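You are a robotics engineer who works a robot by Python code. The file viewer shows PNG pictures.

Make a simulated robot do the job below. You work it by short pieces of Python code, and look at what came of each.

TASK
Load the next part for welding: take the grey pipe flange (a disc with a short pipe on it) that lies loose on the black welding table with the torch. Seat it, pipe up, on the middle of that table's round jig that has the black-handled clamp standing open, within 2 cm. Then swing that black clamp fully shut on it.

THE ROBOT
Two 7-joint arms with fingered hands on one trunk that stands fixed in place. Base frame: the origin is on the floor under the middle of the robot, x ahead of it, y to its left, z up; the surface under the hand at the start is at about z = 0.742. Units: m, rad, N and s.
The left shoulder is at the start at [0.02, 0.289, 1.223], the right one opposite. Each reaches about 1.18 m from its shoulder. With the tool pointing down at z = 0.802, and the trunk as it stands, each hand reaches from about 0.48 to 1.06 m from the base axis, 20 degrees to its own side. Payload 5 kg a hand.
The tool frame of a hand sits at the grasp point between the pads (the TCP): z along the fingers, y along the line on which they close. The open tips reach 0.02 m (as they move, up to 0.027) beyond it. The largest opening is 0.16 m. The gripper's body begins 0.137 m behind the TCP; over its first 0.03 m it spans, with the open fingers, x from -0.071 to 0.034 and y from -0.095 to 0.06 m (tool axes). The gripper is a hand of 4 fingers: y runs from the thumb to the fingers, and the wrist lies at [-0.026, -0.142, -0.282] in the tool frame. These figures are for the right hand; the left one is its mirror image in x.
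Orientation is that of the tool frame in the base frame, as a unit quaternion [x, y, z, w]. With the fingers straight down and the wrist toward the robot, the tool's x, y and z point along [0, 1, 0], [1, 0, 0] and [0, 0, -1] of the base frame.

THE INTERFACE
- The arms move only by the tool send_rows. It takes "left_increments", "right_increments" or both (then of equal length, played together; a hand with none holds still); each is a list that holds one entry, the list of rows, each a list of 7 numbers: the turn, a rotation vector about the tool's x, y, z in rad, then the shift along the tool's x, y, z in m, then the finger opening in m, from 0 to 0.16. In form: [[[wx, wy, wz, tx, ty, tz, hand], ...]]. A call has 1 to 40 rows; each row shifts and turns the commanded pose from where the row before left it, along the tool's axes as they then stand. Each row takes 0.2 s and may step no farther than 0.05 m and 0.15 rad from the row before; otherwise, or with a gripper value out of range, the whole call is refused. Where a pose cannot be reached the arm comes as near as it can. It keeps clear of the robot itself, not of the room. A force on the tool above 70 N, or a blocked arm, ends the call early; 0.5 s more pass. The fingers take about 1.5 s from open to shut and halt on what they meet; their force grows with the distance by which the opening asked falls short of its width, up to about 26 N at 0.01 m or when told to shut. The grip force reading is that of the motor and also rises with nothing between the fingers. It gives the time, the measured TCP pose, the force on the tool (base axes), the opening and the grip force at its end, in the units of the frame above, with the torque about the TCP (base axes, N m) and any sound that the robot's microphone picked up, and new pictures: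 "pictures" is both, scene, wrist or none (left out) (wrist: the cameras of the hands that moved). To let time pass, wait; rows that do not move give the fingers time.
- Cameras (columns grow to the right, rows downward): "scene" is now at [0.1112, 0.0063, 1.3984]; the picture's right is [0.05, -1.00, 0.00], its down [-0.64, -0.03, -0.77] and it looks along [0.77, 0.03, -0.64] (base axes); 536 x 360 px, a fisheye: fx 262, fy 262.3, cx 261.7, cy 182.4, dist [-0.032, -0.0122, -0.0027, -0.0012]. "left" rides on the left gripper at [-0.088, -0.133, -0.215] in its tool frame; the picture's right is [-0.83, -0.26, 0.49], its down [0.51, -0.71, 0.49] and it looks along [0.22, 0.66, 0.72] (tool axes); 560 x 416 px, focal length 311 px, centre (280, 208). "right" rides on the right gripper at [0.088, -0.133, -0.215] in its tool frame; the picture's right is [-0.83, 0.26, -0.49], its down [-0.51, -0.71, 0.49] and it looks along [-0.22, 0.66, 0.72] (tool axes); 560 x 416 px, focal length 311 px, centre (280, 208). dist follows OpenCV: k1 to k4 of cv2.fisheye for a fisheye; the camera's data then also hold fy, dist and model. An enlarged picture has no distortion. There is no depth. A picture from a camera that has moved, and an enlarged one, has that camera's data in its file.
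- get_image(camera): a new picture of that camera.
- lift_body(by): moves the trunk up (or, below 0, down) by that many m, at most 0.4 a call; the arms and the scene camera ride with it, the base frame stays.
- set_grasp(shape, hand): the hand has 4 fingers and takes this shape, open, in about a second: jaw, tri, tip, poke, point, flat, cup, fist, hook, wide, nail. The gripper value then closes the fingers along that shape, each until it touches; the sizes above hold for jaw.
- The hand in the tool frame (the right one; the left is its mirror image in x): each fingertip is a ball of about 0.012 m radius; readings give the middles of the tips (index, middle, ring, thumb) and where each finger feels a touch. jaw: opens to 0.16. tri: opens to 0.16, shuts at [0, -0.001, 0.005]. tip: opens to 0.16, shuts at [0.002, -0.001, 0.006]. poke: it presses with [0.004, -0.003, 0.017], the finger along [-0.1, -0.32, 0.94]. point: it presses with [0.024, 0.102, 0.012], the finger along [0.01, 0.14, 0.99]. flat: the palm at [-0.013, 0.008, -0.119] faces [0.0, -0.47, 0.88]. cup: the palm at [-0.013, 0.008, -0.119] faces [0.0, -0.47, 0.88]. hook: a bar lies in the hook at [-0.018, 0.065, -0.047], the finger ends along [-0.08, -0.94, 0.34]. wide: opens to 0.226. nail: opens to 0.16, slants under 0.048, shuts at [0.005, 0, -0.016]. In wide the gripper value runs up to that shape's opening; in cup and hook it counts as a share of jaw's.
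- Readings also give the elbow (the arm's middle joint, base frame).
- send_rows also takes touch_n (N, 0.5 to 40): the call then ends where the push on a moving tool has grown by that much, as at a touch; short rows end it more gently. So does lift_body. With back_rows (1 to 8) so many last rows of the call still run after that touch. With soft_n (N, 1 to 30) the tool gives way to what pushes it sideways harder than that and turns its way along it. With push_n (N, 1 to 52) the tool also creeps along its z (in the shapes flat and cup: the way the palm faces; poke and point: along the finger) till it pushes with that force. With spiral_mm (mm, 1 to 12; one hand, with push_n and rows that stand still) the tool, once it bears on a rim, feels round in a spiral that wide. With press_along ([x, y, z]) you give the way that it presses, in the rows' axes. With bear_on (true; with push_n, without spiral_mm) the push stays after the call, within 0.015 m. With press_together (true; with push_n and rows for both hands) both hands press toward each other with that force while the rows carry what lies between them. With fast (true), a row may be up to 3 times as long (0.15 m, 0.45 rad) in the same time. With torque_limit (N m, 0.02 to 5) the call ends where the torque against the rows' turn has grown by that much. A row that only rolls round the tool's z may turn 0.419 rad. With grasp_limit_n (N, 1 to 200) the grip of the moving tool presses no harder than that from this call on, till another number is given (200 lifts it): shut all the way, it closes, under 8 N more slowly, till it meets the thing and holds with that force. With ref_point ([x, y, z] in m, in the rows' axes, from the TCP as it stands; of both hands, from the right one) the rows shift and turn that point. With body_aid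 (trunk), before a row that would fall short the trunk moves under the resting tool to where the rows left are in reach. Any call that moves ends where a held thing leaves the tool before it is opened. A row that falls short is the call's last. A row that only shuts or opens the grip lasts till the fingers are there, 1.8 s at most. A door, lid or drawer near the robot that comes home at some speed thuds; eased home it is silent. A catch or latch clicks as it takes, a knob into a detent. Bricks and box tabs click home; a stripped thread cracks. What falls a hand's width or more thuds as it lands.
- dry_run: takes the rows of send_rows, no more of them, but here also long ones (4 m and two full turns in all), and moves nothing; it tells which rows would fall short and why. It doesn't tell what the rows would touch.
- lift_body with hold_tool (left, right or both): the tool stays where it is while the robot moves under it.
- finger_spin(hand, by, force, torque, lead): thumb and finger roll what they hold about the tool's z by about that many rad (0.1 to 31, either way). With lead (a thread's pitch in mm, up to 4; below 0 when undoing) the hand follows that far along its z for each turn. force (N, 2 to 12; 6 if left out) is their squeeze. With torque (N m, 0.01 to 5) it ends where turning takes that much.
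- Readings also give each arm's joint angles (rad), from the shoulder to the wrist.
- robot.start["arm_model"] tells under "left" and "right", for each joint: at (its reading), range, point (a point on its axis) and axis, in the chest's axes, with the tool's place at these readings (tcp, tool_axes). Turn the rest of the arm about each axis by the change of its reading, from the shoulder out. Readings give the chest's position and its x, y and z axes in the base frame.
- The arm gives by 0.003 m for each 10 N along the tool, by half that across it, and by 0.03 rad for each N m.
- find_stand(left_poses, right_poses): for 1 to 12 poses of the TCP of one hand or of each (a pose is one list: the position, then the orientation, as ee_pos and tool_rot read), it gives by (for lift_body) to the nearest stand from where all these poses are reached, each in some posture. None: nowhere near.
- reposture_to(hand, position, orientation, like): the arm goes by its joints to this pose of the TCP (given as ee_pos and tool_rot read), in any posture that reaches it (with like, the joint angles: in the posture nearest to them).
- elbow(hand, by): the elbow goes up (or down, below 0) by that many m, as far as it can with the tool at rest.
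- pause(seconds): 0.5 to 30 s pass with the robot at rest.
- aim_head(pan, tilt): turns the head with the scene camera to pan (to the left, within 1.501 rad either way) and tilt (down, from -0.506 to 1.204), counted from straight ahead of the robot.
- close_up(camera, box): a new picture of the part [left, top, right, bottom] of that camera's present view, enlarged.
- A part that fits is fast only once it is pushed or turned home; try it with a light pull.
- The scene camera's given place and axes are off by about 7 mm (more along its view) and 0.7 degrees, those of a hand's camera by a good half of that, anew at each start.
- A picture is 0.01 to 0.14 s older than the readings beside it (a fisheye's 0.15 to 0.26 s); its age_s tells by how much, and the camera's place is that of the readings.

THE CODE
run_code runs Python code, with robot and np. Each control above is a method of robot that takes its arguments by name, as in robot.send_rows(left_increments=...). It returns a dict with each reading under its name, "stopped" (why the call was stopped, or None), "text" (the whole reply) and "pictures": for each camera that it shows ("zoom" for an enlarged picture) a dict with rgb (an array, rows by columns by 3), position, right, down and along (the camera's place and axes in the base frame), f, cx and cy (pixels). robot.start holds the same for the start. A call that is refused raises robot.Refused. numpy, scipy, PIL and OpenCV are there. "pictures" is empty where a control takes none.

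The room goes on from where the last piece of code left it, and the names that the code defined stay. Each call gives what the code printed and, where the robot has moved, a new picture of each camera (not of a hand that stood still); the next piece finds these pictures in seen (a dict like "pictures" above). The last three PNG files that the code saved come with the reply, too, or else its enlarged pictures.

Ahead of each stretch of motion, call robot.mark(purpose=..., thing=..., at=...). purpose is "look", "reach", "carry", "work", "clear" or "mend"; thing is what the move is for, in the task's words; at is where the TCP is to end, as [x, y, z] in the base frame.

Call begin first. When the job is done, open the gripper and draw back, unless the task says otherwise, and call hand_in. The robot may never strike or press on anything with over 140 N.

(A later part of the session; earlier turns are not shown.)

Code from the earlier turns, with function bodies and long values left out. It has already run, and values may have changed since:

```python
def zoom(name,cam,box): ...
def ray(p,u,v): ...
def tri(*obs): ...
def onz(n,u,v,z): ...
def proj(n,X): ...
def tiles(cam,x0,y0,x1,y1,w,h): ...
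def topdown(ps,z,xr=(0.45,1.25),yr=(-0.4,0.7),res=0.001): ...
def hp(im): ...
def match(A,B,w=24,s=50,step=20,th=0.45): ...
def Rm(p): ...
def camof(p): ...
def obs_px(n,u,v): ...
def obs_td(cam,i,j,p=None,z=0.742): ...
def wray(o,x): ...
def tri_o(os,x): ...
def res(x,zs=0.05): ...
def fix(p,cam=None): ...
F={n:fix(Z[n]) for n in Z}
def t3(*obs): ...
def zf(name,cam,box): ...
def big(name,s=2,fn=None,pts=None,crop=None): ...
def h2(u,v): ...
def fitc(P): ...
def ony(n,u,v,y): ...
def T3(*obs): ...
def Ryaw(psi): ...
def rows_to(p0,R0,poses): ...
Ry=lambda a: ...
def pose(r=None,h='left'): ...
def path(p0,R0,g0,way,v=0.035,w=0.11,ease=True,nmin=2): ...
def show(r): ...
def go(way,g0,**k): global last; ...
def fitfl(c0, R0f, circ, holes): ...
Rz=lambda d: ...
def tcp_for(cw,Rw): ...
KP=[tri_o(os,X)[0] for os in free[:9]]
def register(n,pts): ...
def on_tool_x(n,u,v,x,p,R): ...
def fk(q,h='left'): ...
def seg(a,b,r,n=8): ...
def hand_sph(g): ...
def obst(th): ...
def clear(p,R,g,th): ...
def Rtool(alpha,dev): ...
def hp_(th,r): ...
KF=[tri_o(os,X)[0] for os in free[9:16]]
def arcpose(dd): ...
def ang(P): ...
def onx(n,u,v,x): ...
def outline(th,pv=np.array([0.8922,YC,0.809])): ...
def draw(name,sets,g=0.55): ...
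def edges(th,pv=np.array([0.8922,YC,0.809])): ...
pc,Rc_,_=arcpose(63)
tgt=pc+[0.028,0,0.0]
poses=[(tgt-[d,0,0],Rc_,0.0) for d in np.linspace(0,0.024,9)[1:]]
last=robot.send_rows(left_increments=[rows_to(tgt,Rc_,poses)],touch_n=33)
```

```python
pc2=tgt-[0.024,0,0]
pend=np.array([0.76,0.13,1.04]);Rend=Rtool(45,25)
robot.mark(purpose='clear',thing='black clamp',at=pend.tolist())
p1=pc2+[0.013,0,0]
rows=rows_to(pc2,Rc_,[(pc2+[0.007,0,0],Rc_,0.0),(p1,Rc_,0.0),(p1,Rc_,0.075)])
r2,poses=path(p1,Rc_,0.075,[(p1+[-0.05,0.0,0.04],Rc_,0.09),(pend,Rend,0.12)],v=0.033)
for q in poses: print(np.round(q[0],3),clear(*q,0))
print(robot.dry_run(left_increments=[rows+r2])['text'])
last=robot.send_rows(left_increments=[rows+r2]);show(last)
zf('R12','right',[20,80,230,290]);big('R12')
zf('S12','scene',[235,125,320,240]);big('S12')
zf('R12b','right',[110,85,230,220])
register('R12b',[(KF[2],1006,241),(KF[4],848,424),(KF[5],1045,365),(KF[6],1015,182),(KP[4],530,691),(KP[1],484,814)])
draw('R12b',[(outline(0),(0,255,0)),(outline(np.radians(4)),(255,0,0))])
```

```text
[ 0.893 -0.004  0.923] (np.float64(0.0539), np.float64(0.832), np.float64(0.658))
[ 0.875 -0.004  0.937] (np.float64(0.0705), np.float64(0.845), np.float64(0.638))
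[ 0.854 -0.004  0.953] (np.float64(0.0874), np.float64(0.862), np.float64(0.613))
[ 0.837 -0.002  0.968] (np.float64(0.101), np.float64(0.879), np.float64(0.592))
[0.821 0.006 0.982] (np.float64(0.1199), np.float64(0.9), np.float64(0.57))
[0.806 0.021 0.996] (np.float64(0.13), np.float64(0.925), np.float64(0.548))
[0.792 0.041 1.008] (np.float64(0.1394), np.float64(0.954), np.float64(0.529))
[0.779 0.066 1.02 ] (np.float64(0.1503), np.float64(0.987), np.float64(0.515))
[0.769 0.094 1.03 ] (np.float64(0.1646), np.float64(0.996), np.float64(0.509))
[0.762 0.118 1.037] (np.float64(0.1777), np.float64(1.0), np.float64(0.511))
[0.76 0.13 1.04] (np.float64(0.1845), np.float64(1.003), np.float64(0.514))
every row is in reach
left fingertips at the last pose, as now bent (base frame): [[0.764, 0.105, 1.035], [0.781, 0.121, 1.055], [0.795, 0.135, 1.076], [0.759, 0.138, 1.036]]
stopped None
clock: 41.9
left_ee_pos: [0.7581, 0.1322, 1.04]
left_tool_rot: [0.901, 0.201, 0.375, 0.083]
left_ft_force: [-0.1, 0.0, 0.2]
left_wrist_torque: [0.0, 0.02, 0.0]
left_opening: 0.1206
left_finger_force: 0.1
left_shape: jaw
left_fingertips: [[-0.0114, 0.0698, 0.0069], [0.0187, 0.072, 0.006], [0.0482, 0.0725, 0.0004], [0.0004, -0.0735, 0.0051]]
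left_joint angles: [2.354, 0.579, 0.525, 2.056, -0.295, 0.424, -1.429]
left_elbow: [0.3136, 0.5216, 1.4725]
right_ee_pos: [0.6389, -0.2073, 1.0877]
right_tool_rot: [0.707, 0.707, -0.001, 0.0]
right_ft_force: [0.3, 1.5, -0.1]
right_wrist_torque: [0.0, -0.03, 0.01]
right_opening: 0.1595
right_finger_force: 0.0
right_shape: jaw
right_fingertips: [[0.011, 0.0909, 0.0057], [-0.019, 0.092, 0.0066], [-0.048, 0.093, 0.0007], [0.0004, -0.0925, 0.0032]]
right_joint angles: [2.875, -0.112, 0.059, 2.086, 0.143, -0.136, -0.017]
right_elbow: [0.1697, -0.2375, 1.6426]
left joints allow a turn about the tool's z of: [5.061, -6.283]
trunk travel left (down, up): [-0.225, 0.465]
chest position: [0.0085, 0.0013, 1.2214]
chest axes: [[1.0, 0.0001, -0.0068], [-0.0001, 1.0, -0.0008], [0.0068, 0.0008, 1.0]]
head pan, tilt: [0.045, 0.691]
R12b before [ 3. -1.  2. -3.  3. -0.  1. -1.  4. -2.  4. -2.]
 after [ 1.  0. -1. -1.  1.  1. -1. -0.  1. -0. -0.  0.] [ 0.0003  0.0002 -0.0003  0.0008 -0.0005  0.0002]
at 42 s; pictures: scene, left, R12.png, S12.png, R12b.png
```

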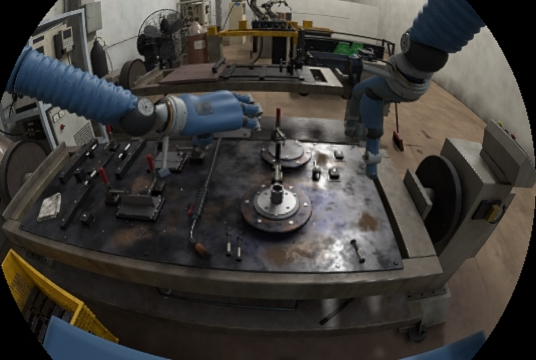

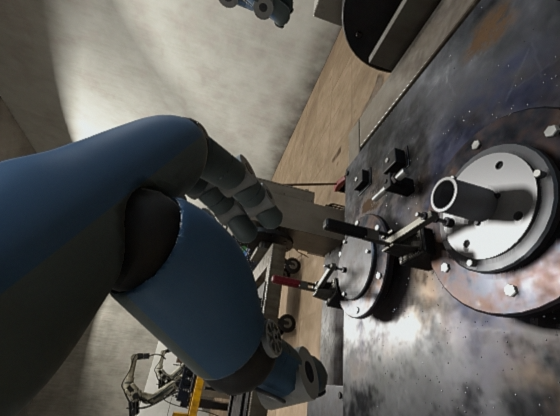

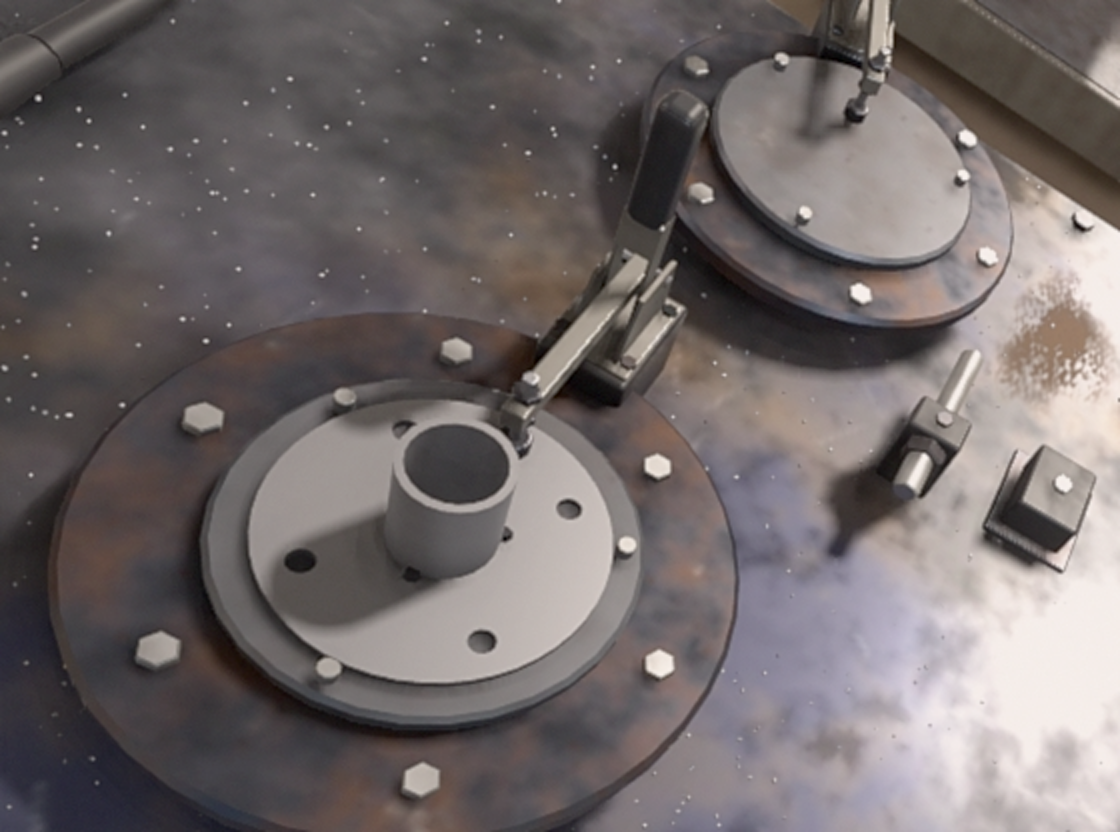

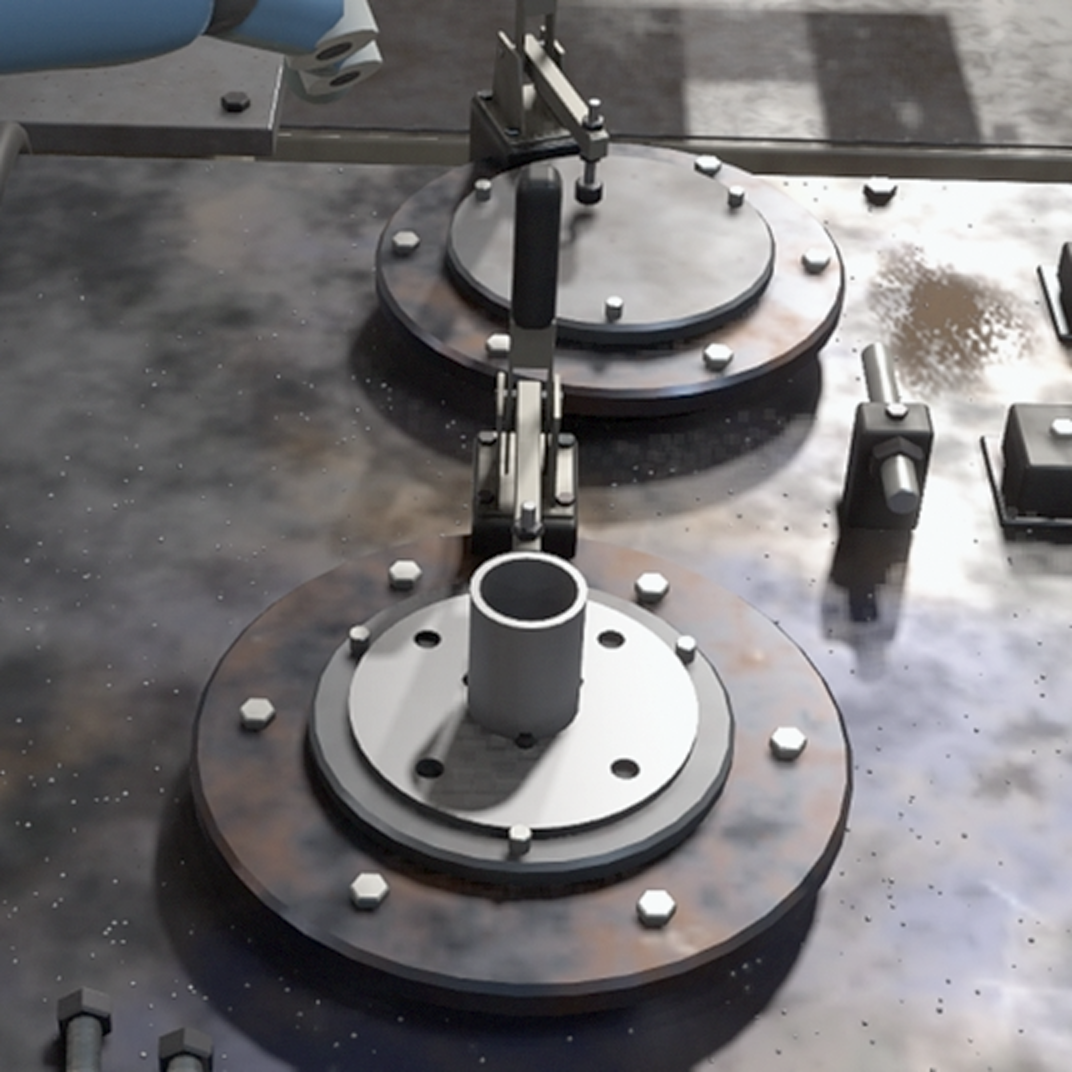

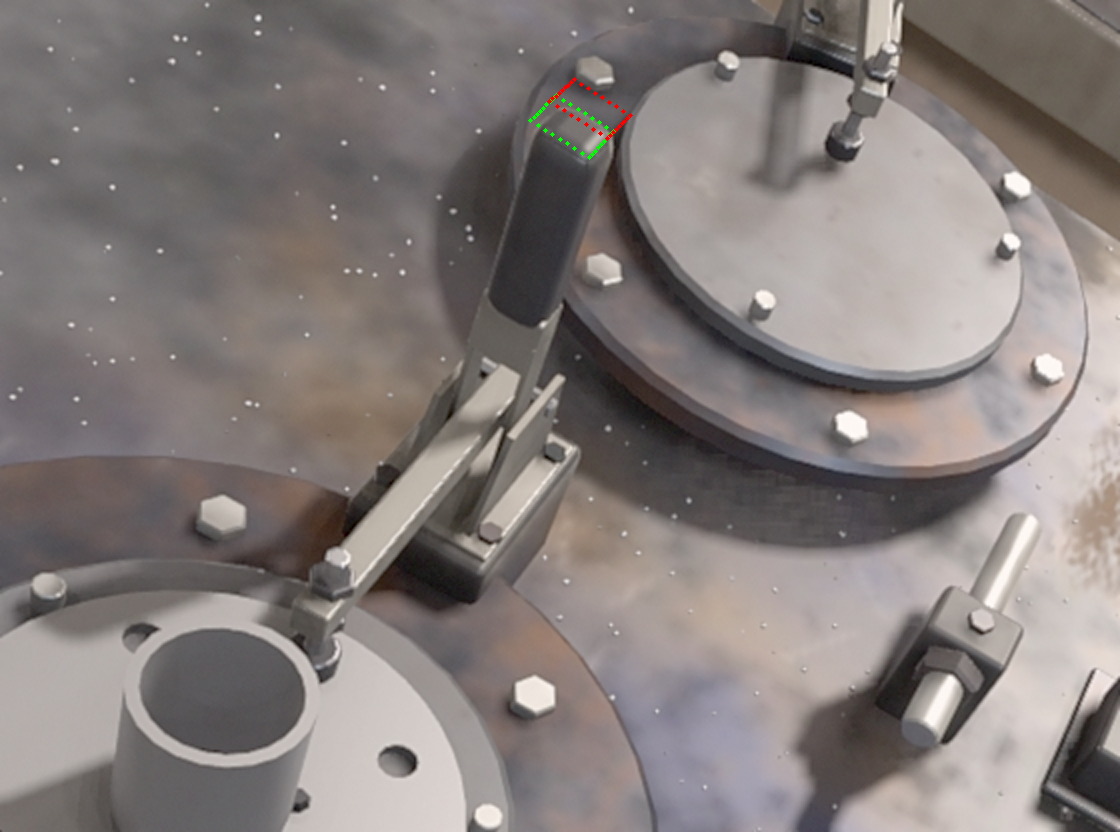

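```python
H=[T3(('R12',*a_),('S12',*b_))[0] for a_,b_ in [((299,560),(429,767)),((482,641),(626,768)),((568,509),(610,638)),((404,430),(427,638))]]
Pn=[T3(('R12',*a_),('S12',*b_))[0] for a_,b_ in [((345,397),(359,633)),((627,545),(686,642)),((329,668),(519,834))]]
print(np.round(H,4),np.mean(H,0),fitc(Pn)[:2])
zf('R13','right',[150,85,215,145])
for k in ('position','right','down','along'): F['R13'][k]=F['R12b'][k]
draw('R13',[(outline(0),(0,255,0)),(outline(np.radians(4)),(255,0,0))])
zf('L13','left',[315,170,485,297]);big('L13')
```

```text
[[ 0.7189  0.0253  0.8   ]
 [ 0.723  -0.0456  0.7996]
 [ 0.7929 -0.0409  0.8002]
 [ 0.7886  0.0295  0.8006]] [ 0.75585  -0.007925  0.8001  ] (array([ 0.7576, -0.0073]), np.float64(0.0702))
at 42 s; pictures: R13.png, L13.png
```

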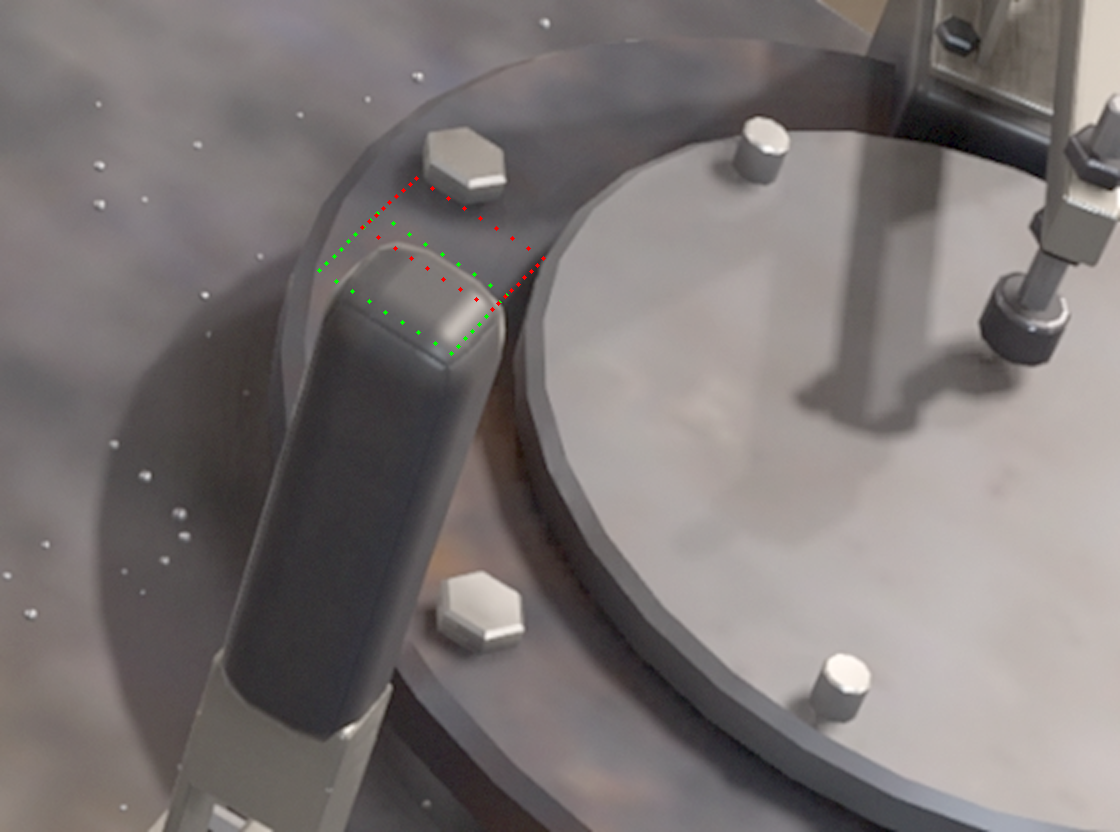

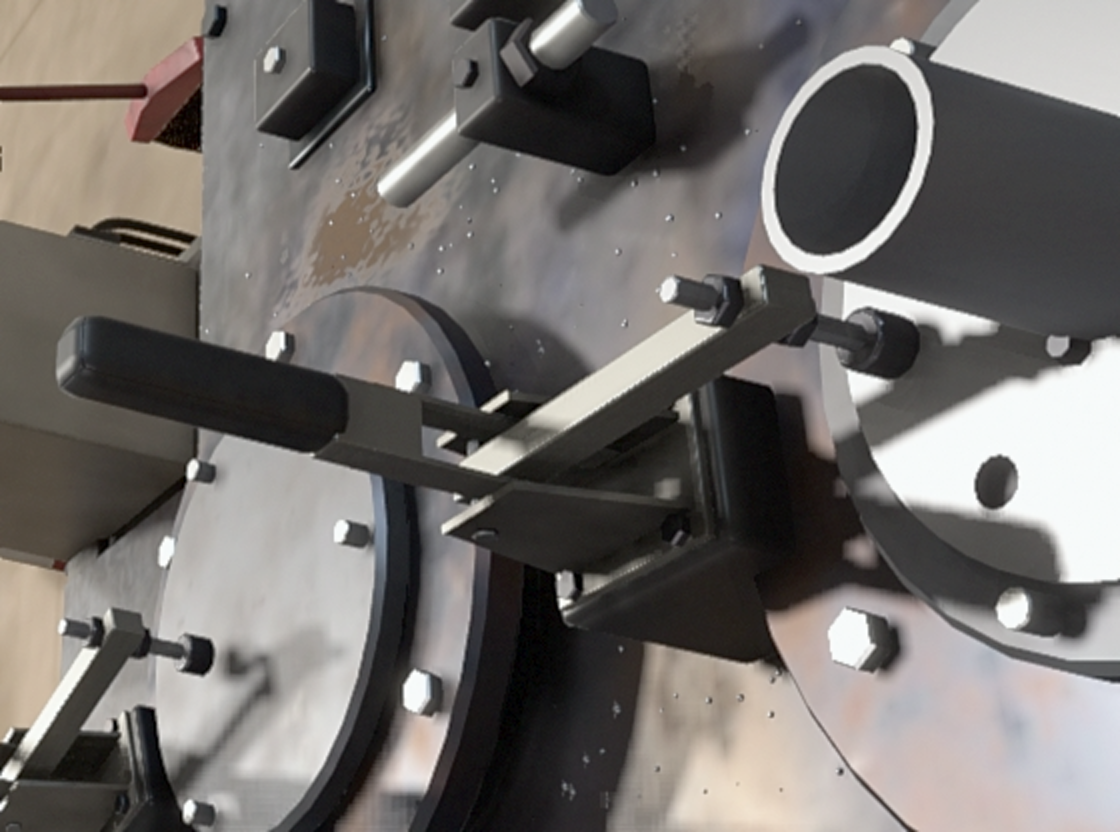

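Request:
hand_in()

```text
Handed in.
```

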